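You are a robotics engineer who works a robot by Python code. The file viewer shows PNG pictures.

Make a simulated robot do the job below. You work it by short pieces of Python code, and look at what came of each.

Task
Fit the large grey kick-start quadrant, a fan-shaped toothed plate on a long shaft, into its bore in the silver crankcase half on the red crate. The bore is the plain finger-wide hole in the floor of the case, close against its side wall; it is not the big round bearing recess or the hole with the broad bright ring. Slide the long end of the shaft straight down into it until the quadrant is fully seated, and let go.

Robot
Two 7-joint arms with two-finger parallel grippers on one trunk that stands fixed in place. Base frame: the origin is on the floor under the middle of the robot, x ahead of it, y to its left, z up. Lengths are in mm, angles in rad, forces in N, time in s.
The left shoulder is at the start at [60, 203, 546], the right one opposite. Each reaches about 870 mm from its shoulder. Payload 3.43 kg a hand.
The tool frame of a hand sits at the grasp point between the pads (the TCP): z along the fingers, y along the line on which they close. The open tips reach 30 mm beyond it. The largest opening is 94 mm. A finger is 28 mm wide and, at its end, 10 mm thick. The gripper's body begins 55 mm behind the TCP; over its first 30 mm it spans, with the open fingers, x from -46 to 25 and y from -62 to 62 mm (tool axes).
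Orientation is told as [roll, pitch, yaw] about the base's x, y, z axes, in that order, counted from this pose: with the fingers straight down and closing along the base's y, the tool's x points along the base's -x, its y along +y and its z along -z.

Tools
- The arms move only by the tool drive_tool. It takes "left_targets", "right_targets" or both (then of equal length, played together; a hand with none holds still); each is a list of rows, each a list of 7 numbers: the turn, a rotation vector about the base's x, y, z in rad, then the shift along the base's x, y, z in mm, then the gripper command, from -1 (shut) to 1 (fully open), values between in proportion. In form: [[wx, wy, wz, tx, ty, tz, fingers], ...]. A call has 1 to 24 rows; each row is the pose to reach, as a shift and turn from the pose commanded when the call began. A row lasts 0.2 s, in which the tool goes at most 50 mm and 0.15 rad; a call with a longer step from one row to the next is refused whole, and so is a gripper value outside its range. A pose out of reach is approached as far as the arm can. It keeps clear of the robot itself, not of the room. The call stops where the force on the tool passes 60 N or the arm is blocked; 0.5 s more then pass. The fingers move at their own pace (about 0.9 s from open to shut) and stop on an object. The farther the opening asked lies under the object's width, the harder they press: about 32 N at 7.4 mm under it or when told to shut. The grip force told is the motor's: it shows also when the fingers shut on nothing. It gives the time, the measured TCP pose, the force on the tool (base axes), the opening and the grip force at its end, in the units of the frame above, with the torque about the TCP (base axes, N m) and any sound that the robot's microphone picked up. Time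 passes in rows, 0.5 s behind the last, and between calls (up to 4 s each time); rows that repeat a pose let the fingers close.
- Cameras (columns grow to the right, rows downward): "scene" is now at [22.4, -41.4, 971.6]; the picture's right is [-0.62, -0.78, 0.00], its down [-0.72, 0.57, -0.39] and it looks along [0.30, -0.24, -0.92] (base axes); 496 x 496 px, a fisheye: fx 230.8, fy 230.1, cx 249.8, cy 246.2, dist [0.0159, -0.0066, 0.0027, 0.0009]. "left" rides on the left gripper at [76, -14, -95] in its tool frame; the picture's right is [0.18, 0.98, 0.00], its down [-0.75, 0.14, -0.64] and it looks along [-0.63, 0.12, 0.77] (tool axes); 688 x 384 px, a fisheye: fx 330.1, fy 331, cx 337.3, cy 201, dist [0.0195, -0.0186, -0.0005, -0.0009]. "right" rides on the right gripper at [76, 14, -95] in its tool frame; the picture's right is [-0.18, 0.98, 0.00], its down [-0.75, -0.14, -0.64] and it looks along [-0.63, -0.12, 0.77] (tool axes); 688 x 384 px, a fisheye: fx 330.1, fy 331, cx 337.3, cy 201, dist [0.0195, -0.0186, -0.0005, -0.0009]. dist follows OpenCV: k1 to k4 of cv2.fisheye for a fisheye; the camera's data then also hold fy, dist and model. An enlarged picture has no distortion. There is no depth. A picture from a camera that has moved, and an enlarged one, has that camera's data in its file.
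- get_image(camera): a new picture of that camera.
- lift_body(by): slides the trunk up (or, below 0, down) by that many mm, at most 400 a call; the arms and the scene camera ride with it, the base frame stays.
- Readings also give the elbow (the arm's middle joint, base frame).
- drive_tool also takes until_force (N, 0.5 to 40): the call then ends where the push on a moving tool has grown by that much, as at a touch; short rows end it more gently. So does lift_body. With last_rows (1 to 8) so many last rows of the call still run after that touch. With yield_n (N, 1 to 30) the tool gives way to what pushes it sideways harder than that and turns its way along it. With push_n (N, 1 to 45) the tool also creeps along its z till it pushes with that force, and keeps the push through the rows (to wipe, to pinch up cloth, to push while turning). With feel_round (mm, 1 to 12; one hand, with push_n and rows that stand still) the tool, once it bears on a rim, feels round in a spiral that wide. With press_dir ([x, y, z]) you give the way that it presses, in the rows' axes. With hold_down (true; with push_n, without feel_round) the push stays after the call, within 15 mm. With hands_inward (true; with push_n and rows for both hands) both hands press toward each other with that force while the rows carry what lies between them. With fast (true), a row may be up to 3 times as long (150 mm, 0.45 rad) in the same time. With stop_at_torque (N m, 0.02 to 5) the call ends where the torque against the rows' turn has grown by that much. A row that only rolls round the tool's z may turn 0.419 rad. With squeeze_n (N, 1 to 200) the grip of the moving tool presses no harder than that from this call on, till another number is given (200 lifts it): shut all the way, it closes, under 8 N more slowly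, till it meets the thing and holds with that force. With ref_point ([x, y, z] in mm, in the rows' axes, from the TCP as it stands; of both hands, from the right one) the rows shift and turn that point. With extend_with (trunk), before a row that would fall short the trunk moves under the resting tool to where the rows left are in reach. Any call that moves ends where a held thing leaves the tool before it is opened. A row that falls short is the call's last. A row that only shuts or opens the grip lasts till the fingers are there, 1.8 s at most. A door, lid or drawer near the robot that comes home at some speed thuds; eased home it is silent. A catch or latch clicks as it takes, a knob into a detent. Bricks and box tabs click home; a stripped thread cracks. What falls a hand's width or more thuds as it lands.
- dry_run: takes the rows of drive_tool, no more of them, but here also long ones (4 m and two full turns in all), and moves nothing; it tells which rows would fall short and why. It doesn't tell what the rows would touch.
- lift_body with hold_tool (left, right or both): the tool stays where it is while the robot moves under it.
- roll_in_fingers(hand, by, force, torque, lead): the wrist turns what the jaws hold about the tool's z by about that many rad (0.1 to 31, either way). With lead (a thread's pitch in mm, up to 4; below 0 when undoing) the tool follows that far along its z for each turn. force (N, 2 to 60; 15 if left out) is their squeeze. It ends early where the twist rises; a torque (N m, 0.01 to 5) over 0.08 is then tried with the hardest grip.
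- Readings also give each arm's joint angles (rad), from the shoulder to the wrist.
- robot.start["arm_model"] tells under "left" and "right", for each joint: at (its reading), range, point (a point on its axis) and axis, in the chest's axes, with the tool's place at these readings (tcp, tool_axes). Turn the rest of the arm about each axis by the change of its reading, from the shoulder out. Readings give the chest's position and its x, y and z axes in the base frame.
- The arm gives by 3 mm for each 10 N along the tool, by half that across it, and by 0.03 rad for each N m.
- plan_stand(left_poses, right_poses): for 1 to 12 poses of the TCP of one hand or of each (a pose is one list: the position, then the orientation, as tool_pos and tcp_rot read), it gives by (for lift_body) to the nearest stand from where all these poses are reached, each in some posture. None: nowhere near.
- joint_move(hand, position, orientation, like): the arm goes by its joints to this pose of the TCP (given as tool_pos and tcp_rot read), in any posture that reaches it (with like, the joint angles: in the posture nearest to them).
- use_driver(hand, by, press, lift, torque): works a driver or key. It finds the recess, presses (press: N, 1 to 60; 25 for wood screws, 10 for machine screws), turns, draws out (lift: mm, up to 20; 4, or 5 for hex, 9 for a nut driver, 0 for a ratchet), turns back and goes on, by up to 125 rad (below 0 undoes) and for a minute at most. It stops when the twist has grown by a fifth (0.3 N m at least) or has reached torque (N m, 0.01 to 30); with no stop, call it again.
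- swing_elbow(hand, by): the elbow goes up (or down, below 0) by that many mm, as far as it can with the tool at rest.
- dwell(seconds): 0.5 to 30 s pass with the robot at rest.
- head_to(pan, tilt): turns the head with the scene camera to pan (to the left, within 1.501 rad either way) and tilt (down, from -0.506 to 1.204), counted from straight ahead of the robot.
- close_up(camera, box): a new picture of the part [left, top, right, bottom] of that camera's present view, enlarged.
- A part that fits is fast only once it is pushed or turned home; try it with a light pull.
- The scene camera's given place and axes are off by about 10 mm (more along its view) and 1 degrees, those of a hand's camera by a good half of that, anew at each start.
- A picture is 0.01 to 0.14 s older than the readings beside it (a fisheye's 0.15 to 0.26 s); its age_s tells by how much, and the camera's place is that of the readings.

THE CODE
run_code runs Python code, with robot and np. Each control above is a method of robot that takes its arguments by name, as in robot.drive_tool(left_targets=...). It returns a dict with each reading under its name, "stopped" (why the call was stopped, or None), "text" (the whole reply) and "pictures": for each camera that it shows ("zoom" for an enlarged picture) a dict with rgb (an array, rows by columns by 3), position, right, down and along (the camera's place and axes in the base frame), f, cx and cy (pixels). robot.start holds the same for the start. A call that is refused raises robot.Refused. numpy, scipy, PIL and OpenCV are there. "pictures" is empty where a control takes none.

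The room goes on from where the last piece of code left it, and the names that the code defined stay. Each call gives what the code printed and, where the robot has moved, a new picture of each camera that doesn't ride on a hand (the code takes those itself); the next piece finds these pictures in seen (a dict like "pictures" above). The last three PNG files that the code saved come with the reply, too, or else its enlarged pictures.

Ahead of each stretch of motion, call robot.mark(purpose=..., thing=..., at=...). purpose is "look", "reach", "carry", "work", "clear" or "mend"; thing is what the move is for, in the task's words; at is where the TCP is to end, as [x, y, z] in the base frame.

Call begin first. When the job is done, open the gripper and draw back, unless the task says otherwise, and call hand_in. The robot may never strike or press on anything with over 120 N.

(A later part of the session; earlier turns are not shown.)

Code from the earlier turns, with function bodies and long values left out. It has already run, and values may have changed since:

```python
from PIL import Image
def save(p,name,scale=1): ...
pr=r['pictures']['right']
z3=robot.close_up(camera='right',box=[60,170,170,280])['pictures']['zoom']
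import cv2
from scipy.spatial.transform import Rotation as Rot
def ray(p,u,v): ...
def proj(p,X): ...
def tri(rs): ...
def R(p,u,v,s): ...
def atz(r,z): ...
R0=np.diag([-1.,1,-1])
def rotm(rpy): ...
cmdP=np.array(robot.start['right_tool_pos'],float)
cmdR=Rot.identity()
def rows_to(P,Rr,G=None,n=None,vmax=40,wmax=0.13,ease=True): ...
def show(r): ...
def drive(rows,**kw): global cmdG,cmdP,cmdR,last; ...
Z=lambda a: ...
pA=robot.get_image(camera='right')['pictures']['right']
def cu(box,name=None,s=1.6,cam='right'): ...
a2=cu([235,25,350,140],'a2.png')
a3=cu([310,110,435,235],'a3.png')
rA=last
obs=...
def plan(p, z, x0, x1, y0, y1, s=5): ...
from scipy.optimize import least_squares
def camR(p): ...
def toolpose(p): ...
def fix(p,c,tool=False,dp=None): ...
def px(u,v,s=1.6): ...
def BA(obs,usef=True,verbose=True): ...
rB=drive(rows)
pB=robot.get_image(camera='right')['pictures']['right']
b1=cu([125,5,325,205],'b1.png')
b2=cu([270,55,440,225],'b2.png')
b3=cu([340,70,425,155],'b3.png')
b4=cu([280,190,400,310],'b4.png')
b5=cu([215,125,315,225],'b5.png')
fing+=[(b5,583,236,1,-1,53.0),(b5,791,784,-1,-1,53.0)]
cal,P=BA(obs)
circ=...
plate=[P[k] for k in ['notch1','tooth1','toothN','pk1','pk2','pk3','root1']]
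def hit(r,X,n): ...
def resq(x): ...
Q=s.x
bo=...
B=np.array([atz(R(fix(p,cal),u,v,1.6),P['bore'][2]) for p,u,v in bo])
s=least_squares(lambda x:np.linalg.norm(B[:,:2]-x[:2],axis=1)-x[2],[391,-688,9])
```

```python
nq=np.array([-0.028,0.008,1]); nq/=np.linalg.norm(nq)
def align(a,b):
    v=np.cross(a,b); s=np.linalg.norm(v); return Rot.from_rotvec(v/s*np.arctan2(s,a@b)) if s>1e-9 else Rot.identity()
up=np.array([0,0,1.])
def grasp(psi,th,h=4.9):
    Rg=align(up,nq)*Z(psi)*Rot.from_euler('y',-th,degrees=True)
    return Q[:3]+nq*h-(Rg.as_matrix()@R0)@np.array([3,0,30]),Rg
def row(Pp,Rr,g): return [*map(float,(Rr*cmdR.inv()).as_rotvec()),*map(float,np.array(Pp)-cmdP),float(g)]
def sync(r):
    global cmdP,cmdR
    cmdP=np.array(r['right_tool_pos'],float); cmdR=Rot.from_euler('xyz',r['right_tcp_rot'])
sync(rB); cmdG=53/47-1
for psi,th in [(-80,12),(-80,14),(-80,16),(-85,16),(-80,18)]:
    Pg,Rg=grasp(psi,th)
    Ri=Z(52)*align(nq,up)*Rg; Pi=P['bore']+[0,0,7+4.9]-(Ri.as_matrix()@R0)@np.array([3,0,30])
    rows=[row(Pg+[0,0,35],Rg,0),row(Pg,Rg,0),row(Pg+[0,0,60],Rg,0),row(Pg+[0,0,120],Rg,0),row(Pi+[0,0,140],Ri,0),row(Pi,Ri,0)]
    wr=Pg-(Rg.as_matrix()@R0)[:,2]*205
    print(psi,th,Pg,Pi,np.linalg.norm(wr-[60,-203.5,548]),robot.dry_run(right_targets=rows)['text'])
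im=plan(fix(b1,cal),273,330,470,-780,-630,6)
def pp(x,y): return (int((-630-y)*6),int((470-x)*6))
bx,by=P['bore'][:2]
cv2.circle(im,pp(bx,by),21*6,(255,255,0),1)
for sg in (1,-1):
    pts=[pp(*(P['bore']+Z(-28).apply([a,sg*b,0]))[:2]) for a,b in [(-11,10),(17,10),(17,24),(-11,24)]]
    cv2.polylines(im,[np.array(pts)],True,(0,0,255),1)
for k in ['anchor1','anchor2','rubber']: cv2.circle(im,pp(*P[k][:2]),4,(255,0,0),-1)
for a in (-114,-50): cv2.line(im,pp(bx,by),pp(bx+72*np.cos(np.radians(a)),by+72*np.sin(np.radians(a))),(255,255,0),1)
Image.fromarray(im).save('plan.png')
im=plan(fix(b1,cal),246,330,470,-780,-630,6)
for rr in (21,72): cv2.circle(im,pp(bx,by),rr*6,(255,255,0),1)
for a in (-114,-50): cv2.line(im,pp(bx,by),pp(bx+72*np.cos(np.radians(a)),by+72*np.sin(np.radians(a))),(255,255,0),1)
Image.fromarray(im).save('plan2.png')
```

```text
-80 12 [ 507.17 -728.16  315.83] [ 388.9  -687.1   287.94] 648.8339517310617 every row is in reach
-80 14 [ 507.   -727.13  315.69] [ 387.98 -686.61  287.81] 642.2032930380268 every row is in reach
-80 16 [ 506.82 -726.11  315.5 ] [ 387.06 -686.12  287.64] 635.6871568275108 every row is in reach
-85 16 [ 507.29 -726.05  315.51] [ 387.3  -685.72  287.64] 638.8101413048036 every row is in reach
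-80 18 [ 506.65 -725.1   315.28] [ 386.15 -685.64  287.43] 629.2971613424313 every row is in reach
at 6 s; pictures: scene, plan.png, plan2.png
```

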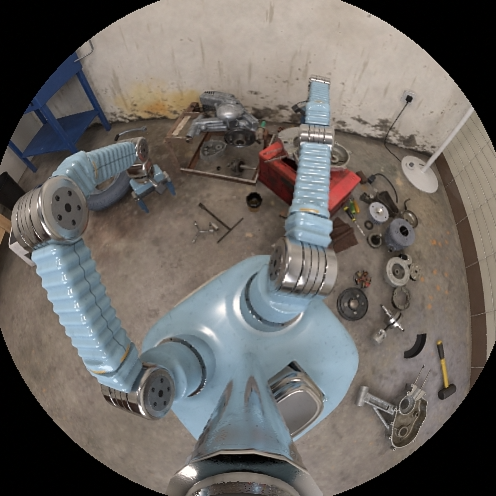

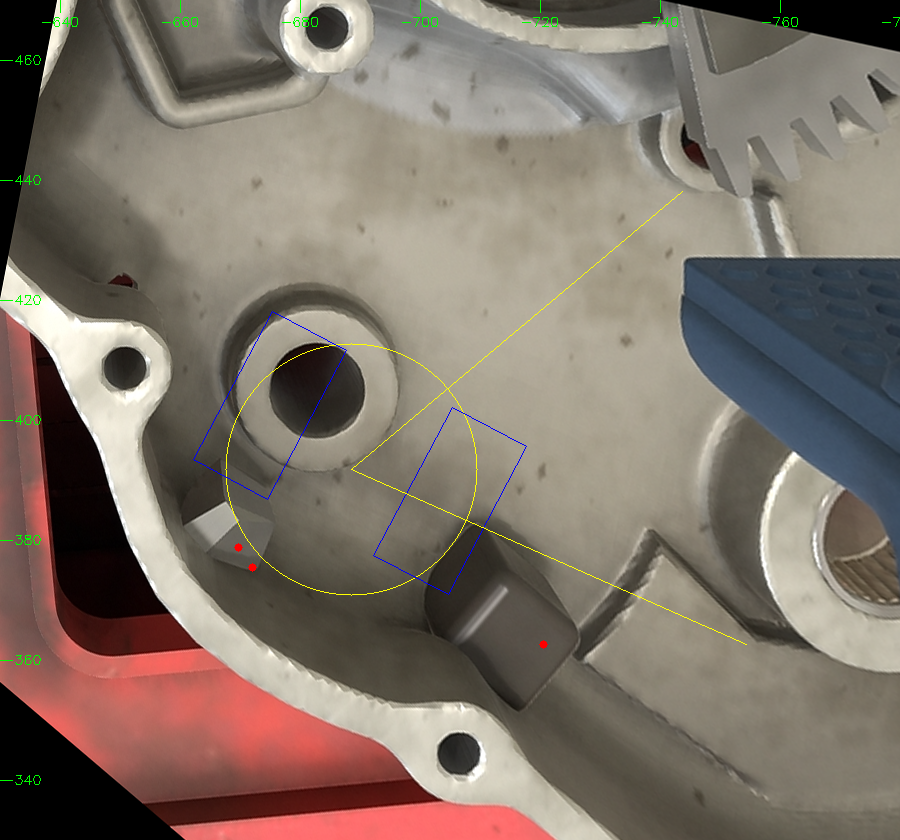

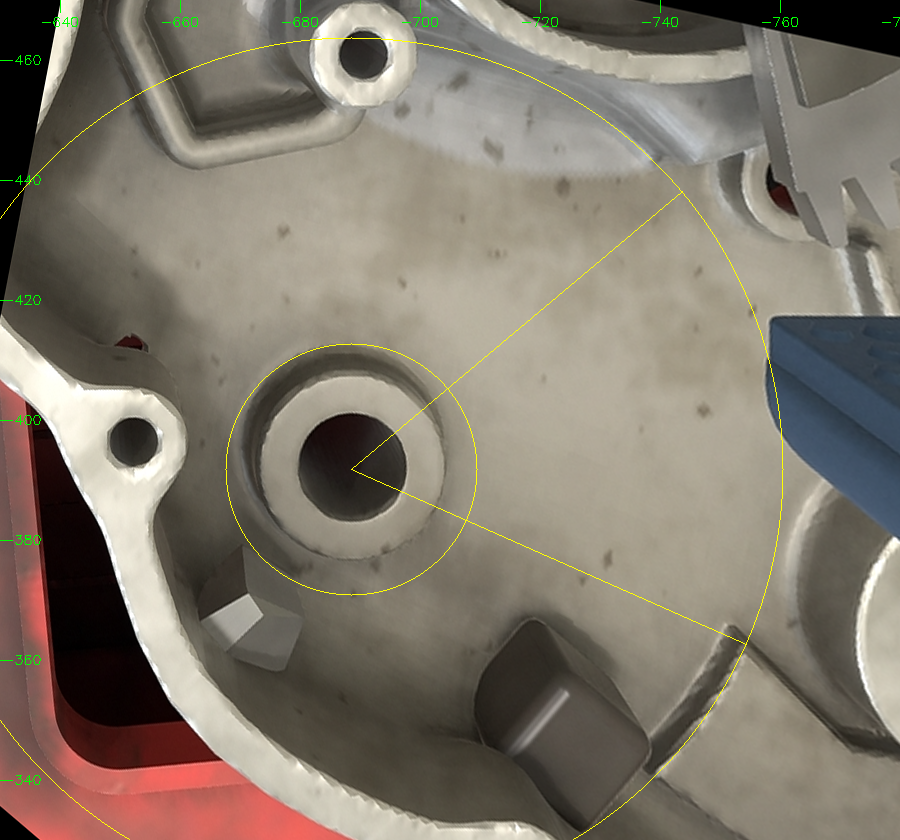

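```python
def sm(t): t=np.clip(t,0,1); return 3*t*t-2*t**3
Pg,Rg=grasp(-84,13)
W3=Pg+nq*10
dr=(Rg*cmdR.inv()).as_rotvec(); dp=W3-cmdP; g1=38/47-1
n=9; rows=[]
for i in range(1,n+1):
    a=sm(i/n/0.7); b=sm(i/n)
    rows.append([*map(float,dr*a),float(dp[0]*a),float(dp[1]*a),float(dp[2]*b),float(cmdG+(g1-cmdG)*b)])
t=robot.dry_run(right_targets=rows+[row(Pg,Rg,0),row(Pg+[0,0,120],Rg,0)])['text']; print(t)
assert t=='every row is in reach'
robot.mark(purpose='reach',thing='kick-start quadrant',at=[float(v) for v in Pg])
rC=drive(rows); print(W3,Rg.as_euler('xyz').tolist())
pC=robot.get_image(camera='right')['pictures']['right']; save(pC,'c.png',2)
c1=cu([235,110,435,310],'c1.png')
print(toolpose(pC)[1])
```

```text
every row is in reach
t 7.9
stopped None
right_tool_pos [506.6, -727.8, 325.5]
right_tcp_rot [0.03, -0.236, -1.464]
right_contact_force [0.6, -0.8, 0.3]
right_torque [-0.02, 0.0, -0.01]
right_width 36.9
right_grip_force 0.1
right_joint angles [0.677, 1.031, -0.4, 0.691, -0.009, 0.974, 0.649]
right_elbow [295.1, -448.2, 614.0]
chest position [1.0, -1.0, 546.0]
[ 507.07 -727.53  325.77] [0.02778354331611621, -0.23768699678812388, -1.4724730073758394]
[ 507.06 -728.56  325.57]
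at 8 s; pictures: scene, c.png, c1.png
```

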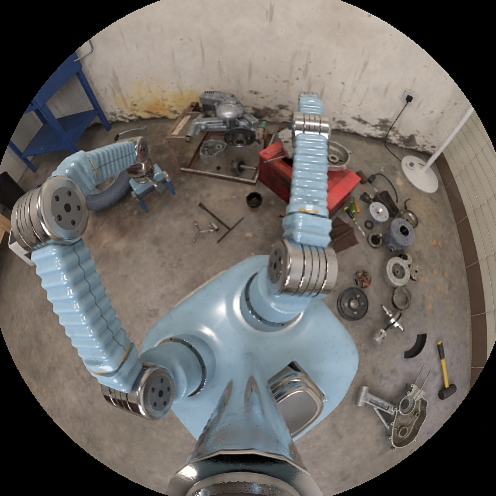

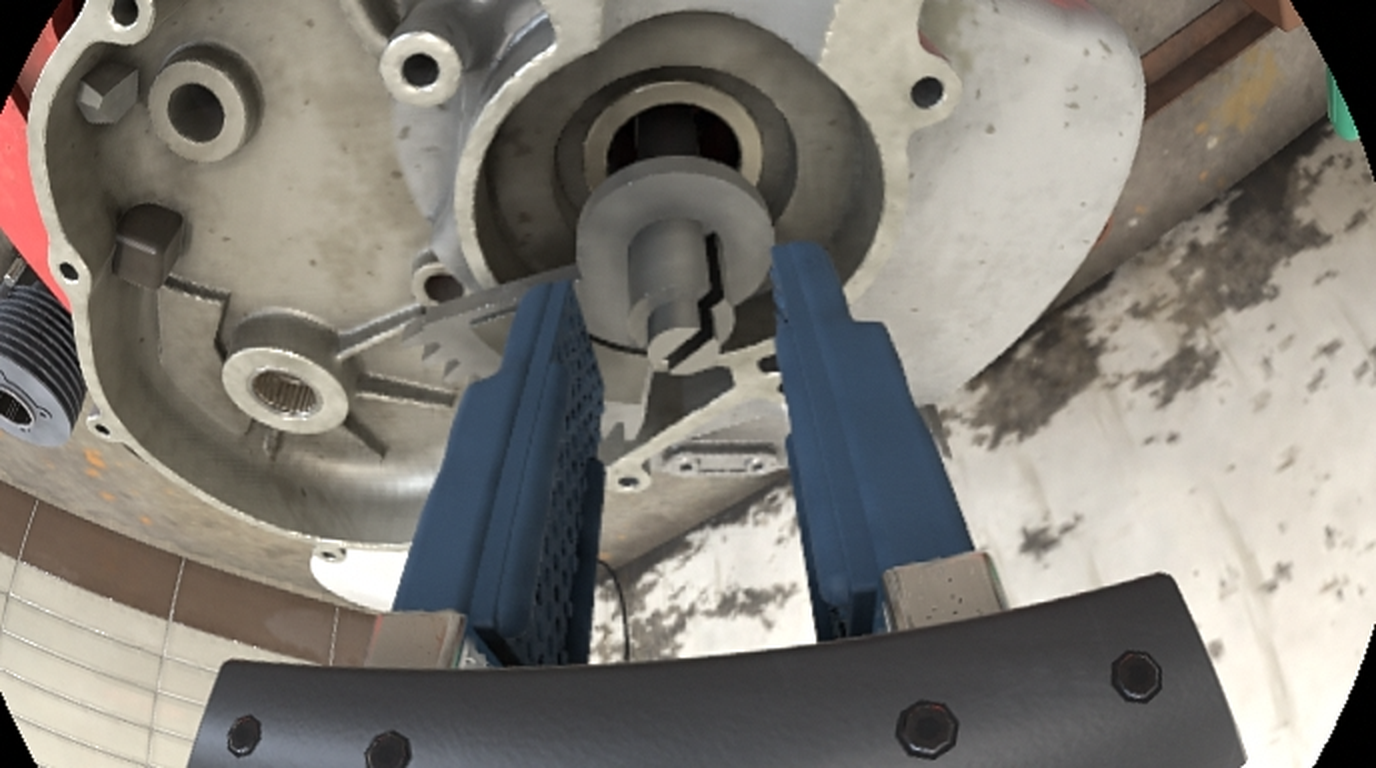

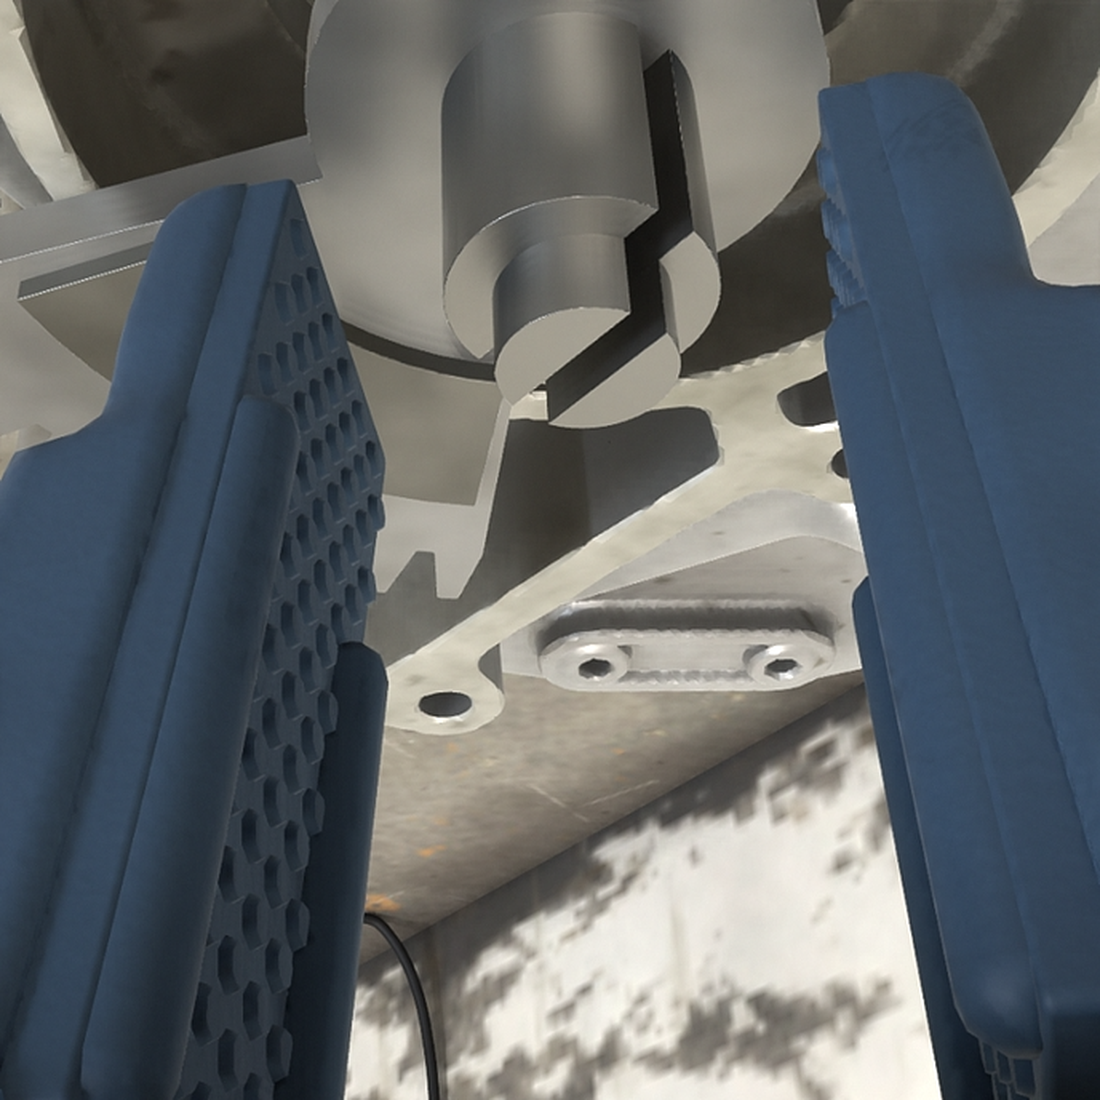

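```python
c2=cu([20,0,240,220],'c2.png')
c3=cu([255,35,425,205],'c3.png')
def circle(C,n,r,N=72):
    a=np.cross(n,[1,0,0]); a/=np.linalg.norm(a); b=np.cross(n,a); t=np.linspace(0,2*np.pi,N)
    return C+r*(np.outer(np.cos(t),a)+np.outer(np.sin(t),b))
def overlay(p,curves,name,tool=False,s=1.6,gamma=1):
    im=cv2.resize(p['rgb'],None,fx=s,fy=s,interpolation=cv2.INTER_CUBIC)
    if gamma!=1: im=(255*(im/255.)**gamma).astype(np.uint8)
    for cvs in curves:
        uv=(proj(fix(p,cal,tool),cvs)+.5)*s-.5
        for u,v in uv: cv2.circle(im,(int(round(u)),int(round(v))),1,(0,255,0),-1)
    Image.fromarray(im).save(name)
C=Q[:3]
overlay(c3,[circle(C,nq,Q[5]),circle(C,nq,Q[6]),circle(C+nq*Q[8],nq,Q[6]),circle(C+nq*Q[9],nq,Q[7])],'ov.png',gamma=0.6)
```

```text
at 8 s; pictures: c2.png, c3.png, ov.png
```

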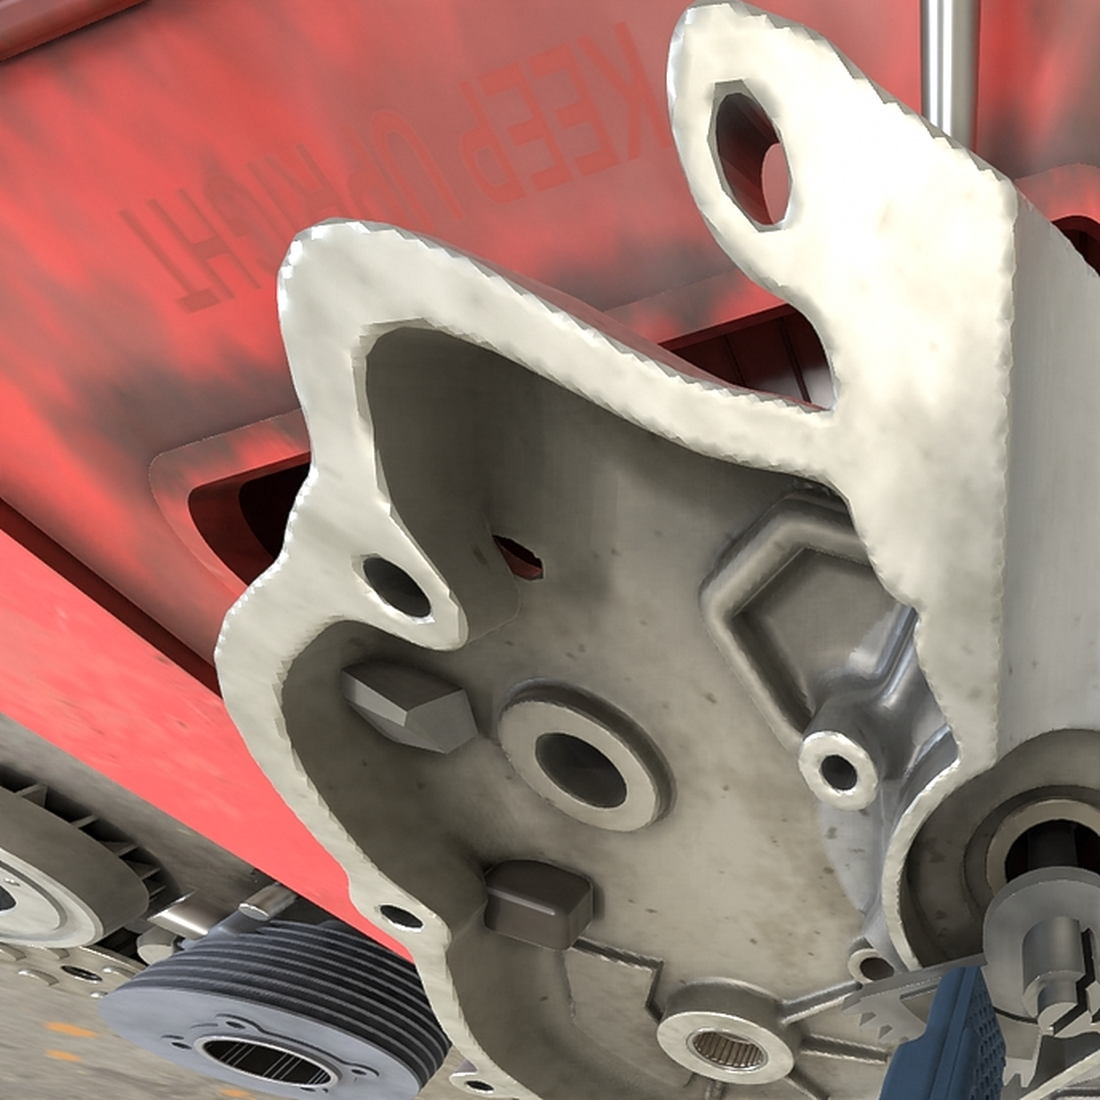

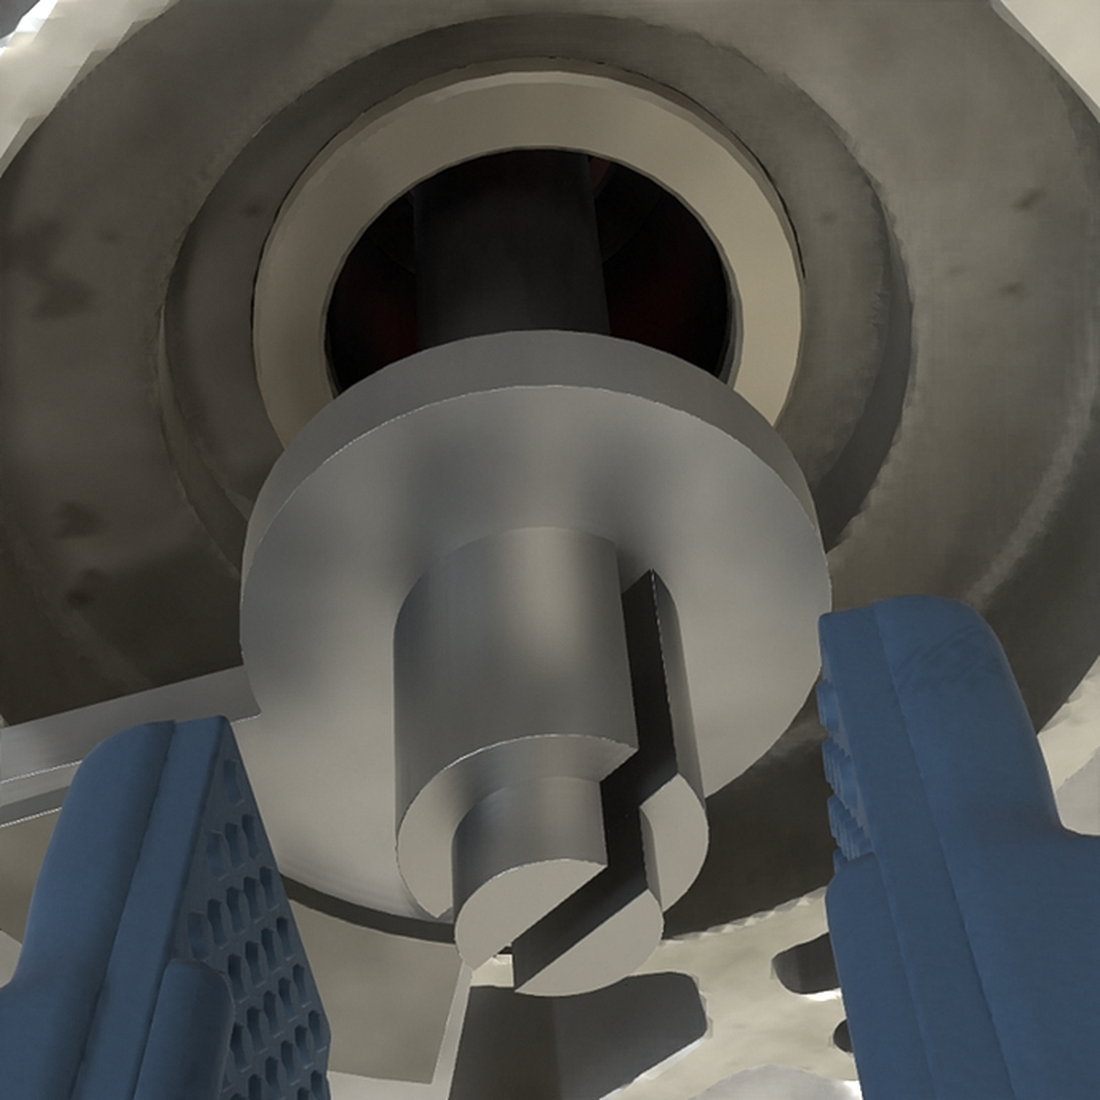

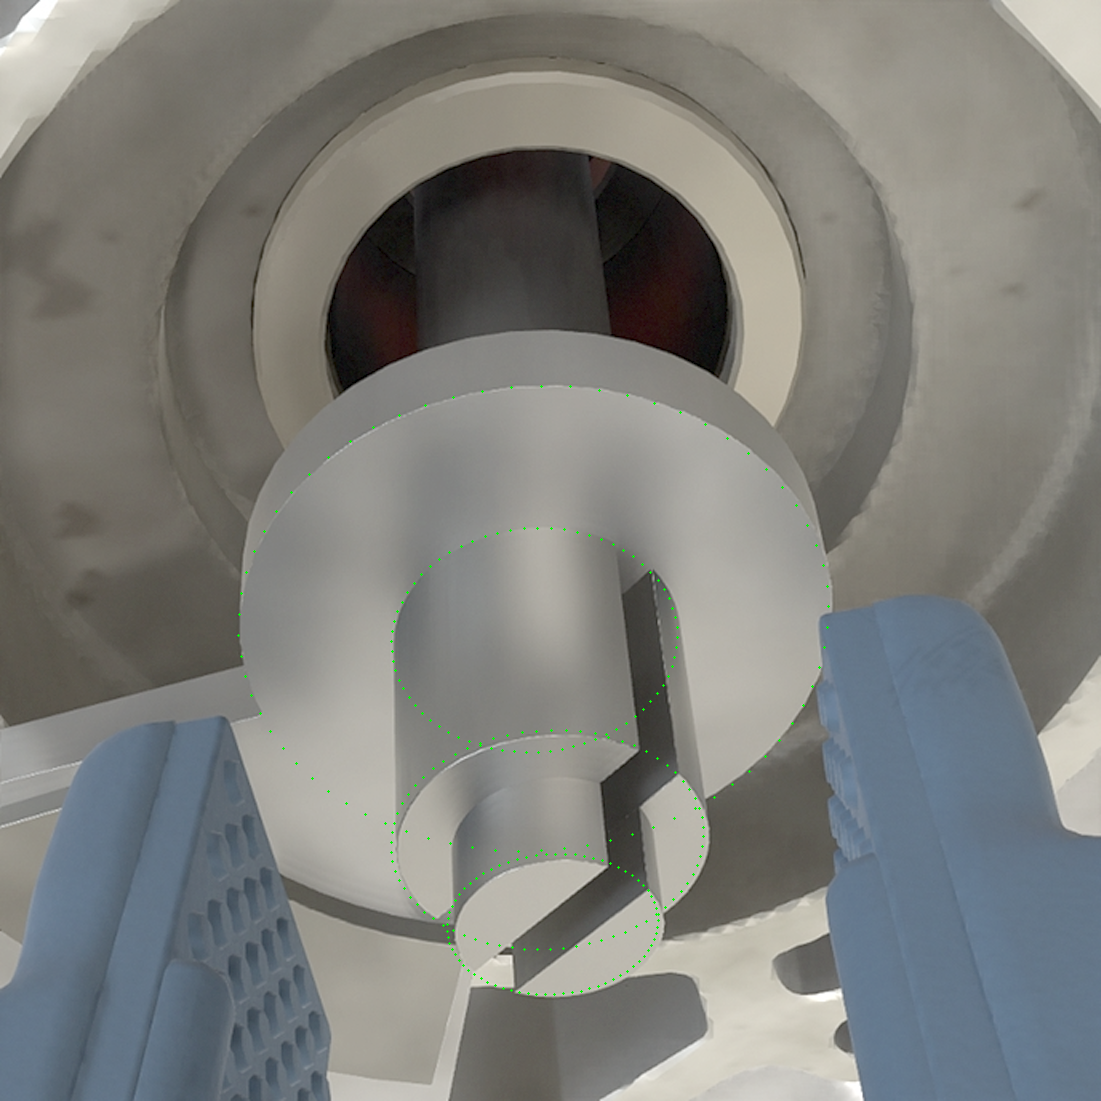

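```python
Rt,Pt=toolpose(pC); print(Rt.T@(C-Pt),Rt.T@nq)
d=Pg-Pt; print(d)
r=drive([[0,0,0,*map(float,d*a),cmdG] for a in (0.4,0.8,1)],until_force=6)
if r['stopped'] is None:
    r=drive([[0,0,0,0,0,0,-1]]); print(r['text'])
d3=cu([255,35,425,205],'d3.png')
```

```text
[ 7.19 -0.01 44.1 ] [-0.22  0.   -0.97]
[ 0.29  0.95 -9.79]
t 8.8
stopped None
right_tool_pos [507.0, -727.1, 317.1]
right_tcp_rot [0.03, -0.236, -1.464]
right_contact_force [-0.3, -0.2, 0.7]
right_torque [0.01, -0.01, 0.01]
right_width 36.9
right_grip_force 0.1
right_joint angles [0.679, 1.044, -0.398, 0.695, -0.007, 0.96, 0.653]
right_elbow [294.1, -447.5, 609.4]
chest position [1.0, -1.0, 546.0]
t 9.6
stopped None
right_tool_pos [507.0, -727.0, 317.0]
right_tcp_rot [0.03, -0.234, -1.464]
right_contact_force [0.6, 0.0, 0.4]
right_torque [0.01, -0.05, 0.02]
right_width 19.7
right_grip_force 32.7
right_joint angles [0.679, 1.045, -0.398, 0.693, -0.007, 0.962, 0.651]
right_elbow [298.2, -450.0, 606.5]
chest position [1.0, -1.0, 546.0]
t: 9.6
left_tool_pos: [527.3, -57.6, 410.3]
left_tcp_rot: [0.002, 0.001, 0.0]
left_contact_force: [-0.4, -0.1, -0.8]
left_mean force: [-0.29, -0.13, 0.16]
left_torque: [0.0, -0.01, 0.01]
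left_width: 93.9
left_grip_force: 0.1
left_joint angles: [-0.635, 0.916, -0.175, 1.473, -0.204, 0.944, 0.653]
left_elbow: [297.7, 105.8, 775.4]
right_tool_pos: [507.0, -727.0, 317.0]
right_tcp_rot: [0.03, -0.234, -1.464]
right_contact_force: [0.6, 0.0, 0.4]
right_mean force: [0.12, 0.01, 0.12]
right_torque: [0.01, -0.05, 0.02]
right_width: 19.7
right_grip_force: 32.7
right_joint angles: [0.679, 1.045, -0.398, 0.693, -0.007, 0.962, 0.651]
right_elbow: [298.2, -450.0, 606.5]
right joints allow a turn about the tool's z of: [2.618, -3.84]
trunk travel left (down, up): [-101.0, 149.0]
chest position: [1.0, -1.0, 546.0]
chest axes: [[1.0, 0.0, -0.0029], [0.0, 1.0, 0.0022], [0.0029, -0.0022, 1.0]]
head pan, tilt: [-0.674, 1.168]
at 10 s; pictures: scene, d3.png
```

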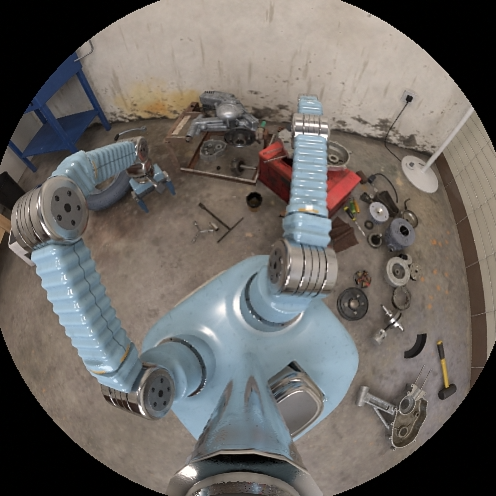

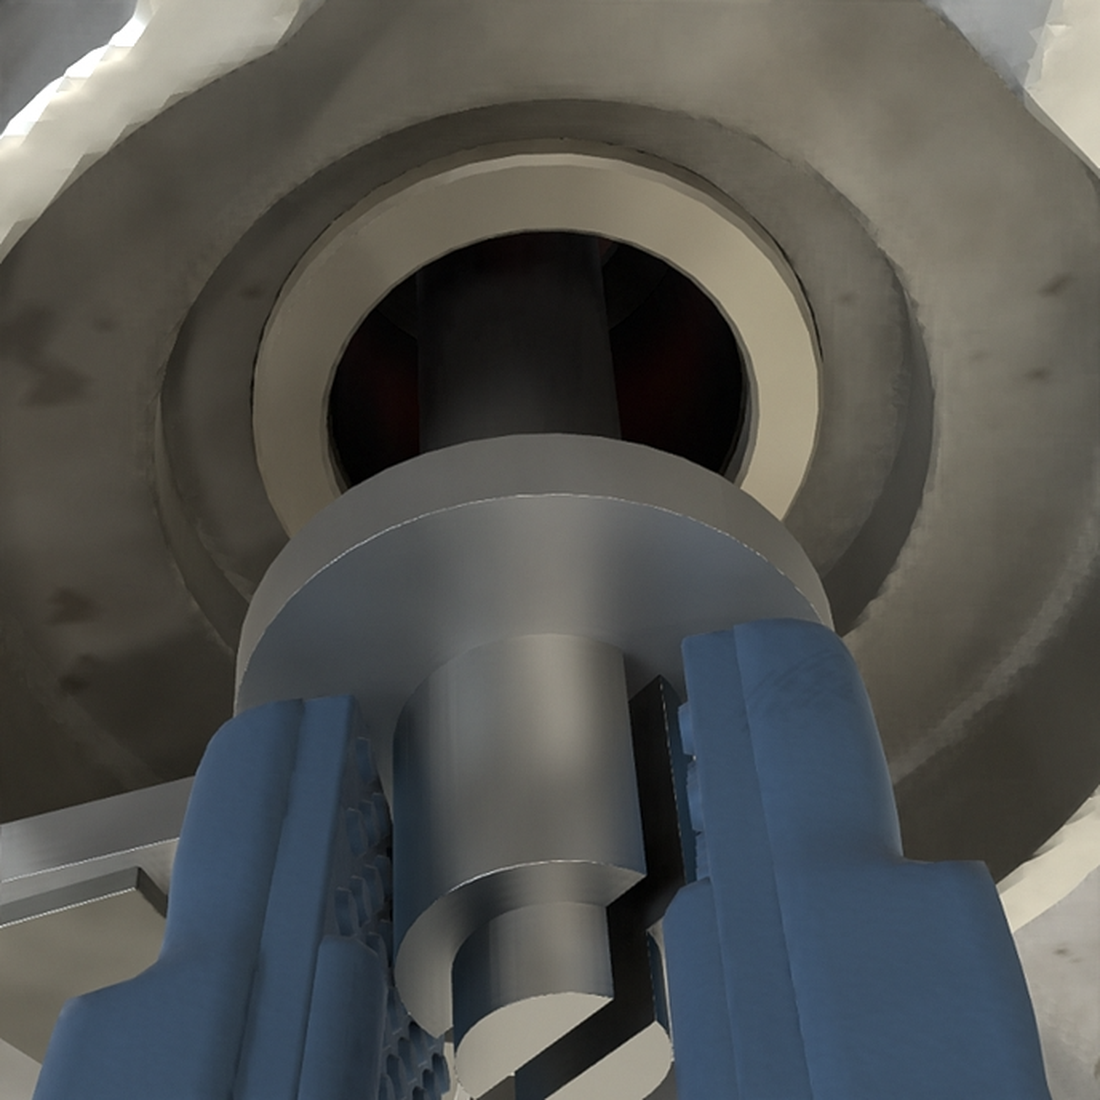

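```python
rG=last; Rt,Pt=toolpose(d3); Ct=Rt.T@(C-Pt); nt=Rt.T@nq; print(Ct,nt)
print([(L,(proj(fix(c3,cal),C-nq*L+np.array([0,8.5,0]))[0]*1.6).round().tolist()) for L in (50,70,90,110)])
W4=cmdP+nq*115
rows=rows_to(W4,cmdR,n=10)
t=robot.dry_run(right_targets=rows)['text']; print(t); assert t=='every row is in reach'
robot.mark(purpose='carry',thing='kick-start quadrant',at=[float(v) for v in W4])
rE=drive(rows)
pE=robot.get_image(camera='right')['pictures']['right']; save(pE,'e.png',2)
e3=cu([235,0,445,210],'e3.png')
```

```text
[ 4.64  0.74 34.97] [-0.22  0.   -0.97]
[(50, [502.0, 171.0]), (70, [494.0, 57.0]), (90, [488.0, -43.0]), (110, [483.0, -130.0])]
every row is in reach
t 12.0
stopped None
right_tool_pos [505.4, -726.4, 431.6]
right_tcp_rot [0.03, -0.233, -1.465]
right_contact_force [0.0, -0.3, -3.2]
right_torque [0.06, -0.03, 0.01]
right_width 19.7
right_grip_force 32.5
right_joint angles [0.632, 0.887, -0.412, 0.66, -0.024, 1.155, 0.634]
right_elbow [282.2, -440.3, 666.7]
chest position [1.1, -1.2, 546.0]
at 12 s; pictures: scene, e.png, e3.png
```

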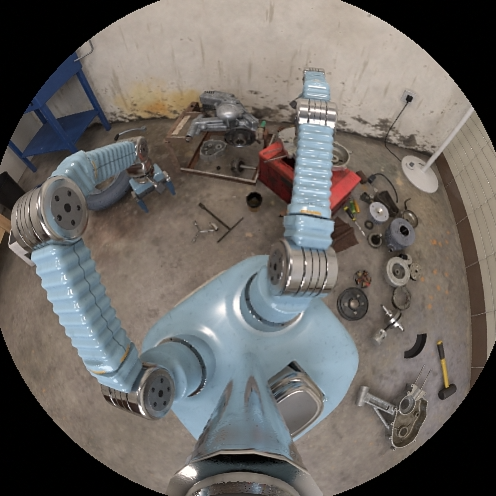

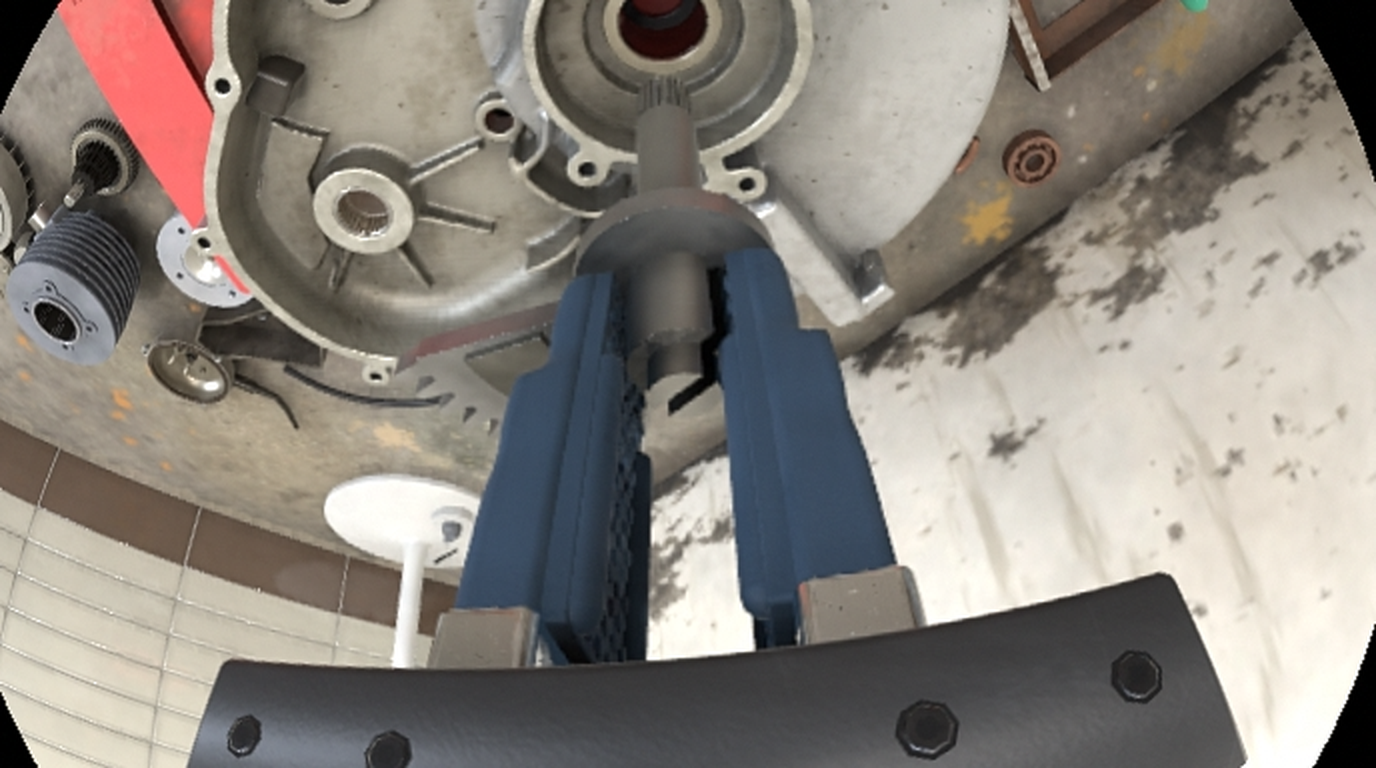

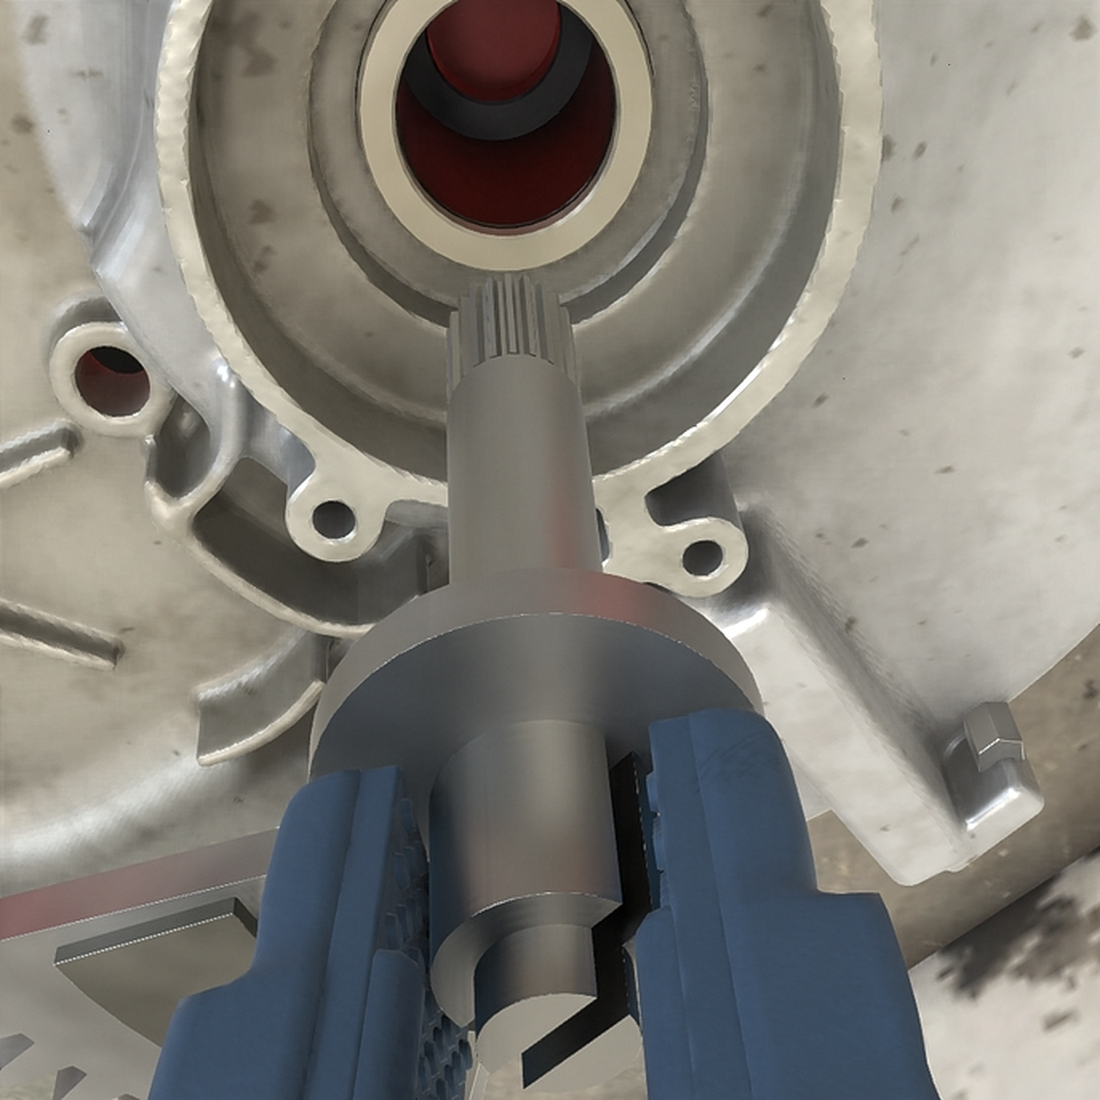

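```python
e4=cu([255,35,425,205])
e5=cu([290,25,375,110],'e5.png')
overlay(e3,[circle(Ct,nt,Q[5]),circle(Ct-nt*7,nt,Q[5]),circle(Ct,nt,Q[6]),circle(Ct+nt*Q[8],nt,Q[6]),circle(Ct+nt*Q[9],nt,Q[7])]+[circle(Ct-nt*L,nt,8.5,30) for L in (50,70,90)],'ov.png',tool=True)
ps=robot.get_image(camera='scene')['pictures']['scene']
u,v=proj(ps,np.array([505,-730,350.]))[0]; print(u,v)
se=cu([u-40,v-40,u+40,v+40],'se.png',2,'scene')
```

```text
305.195532169045 129.48983807512343
at 12 s; pictures: e5.png, ov.png, se.png
```

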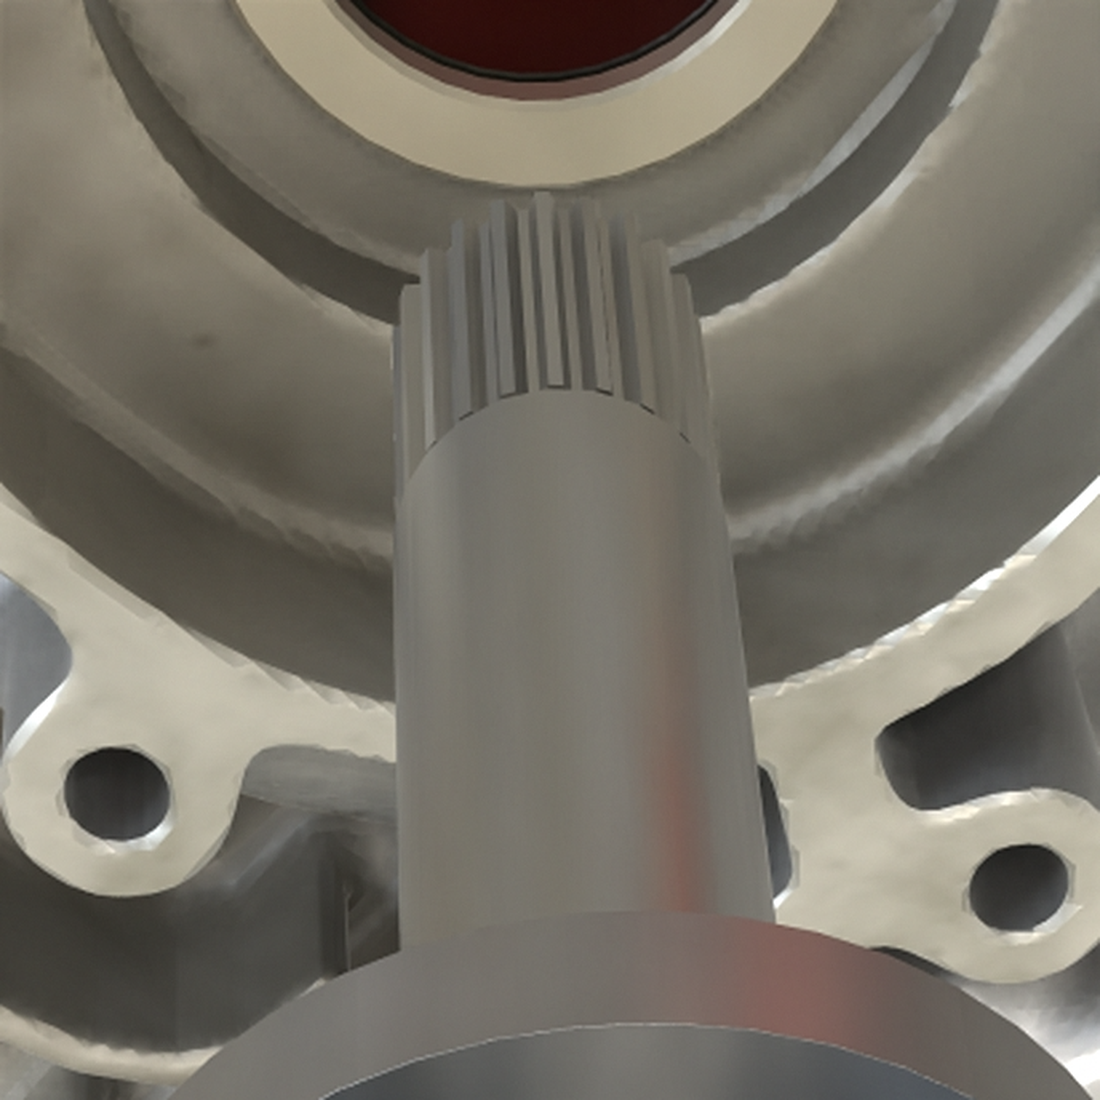

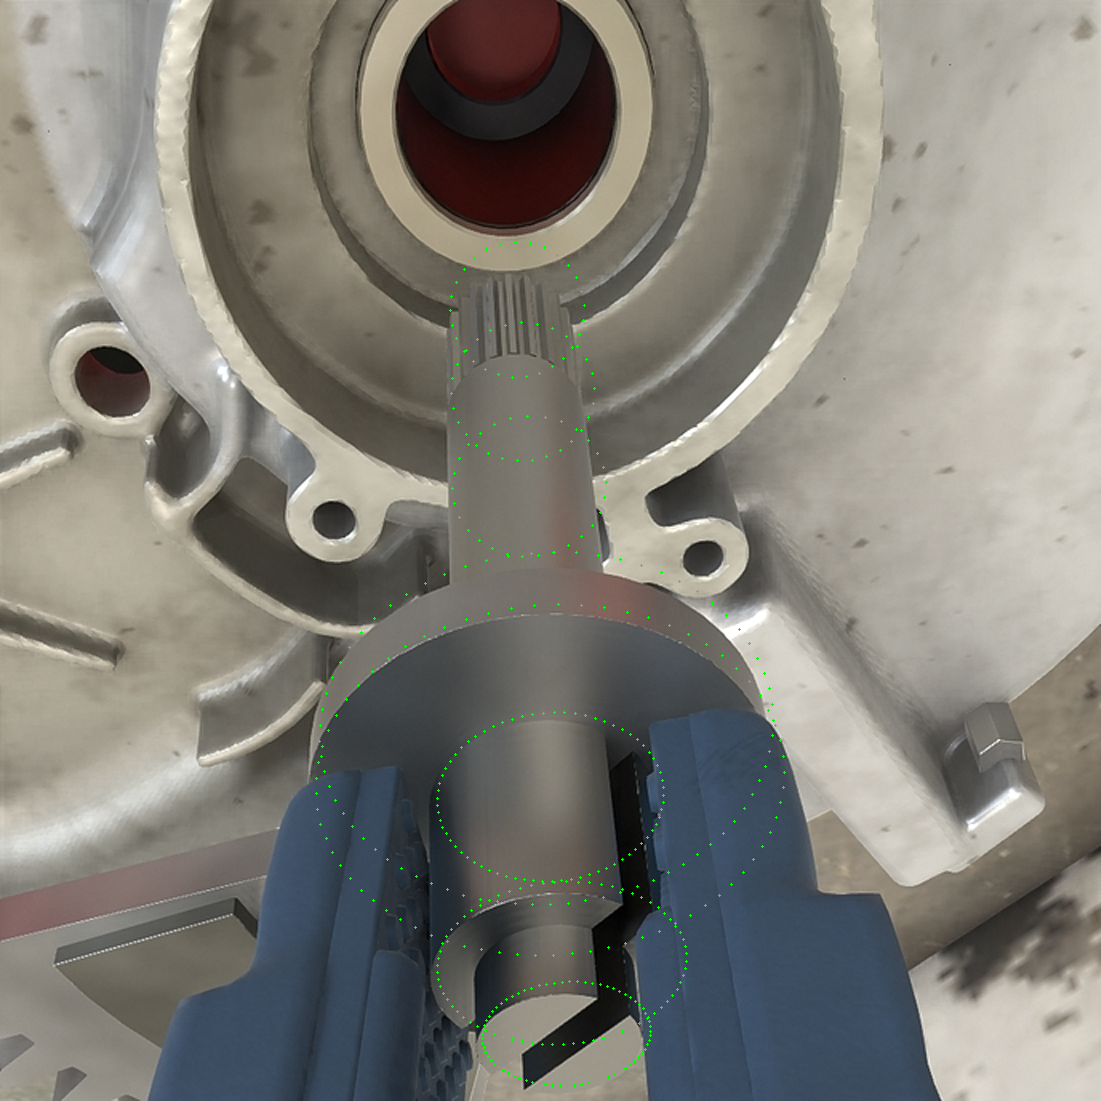

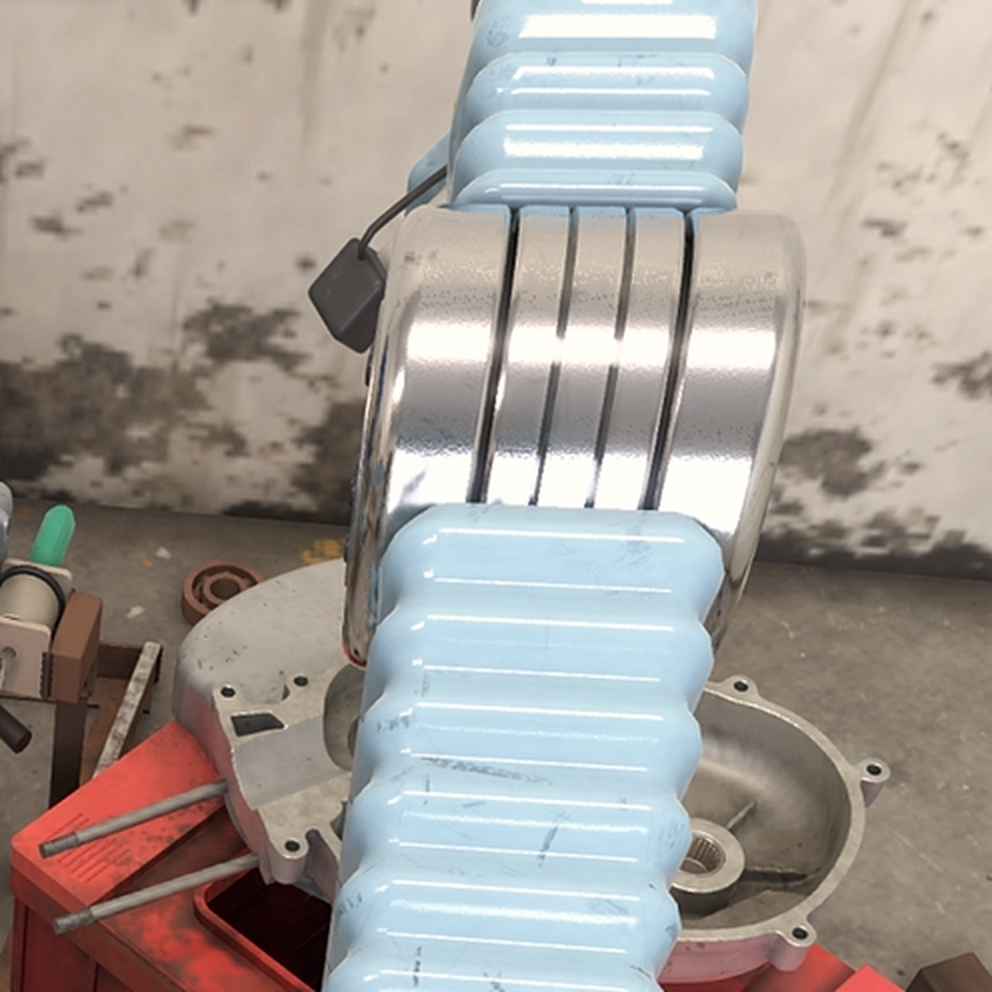

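```python
e6=cu([185,130,285,230],'e6.png')
e7=cu([280,88,400,208],'e7.png')
bl=np.dstack([d3['rgb'].mean(2),e4['rgb'].mean(2),e4['rgb'].mean(2)]).astype(np.uint8)
Image.fromarray(bl).resize((1100,1100),Image.LANCZOS).save('bl.png')
```

```text
at 12 s; pictures: e6.png, e7.png, bl.png
```

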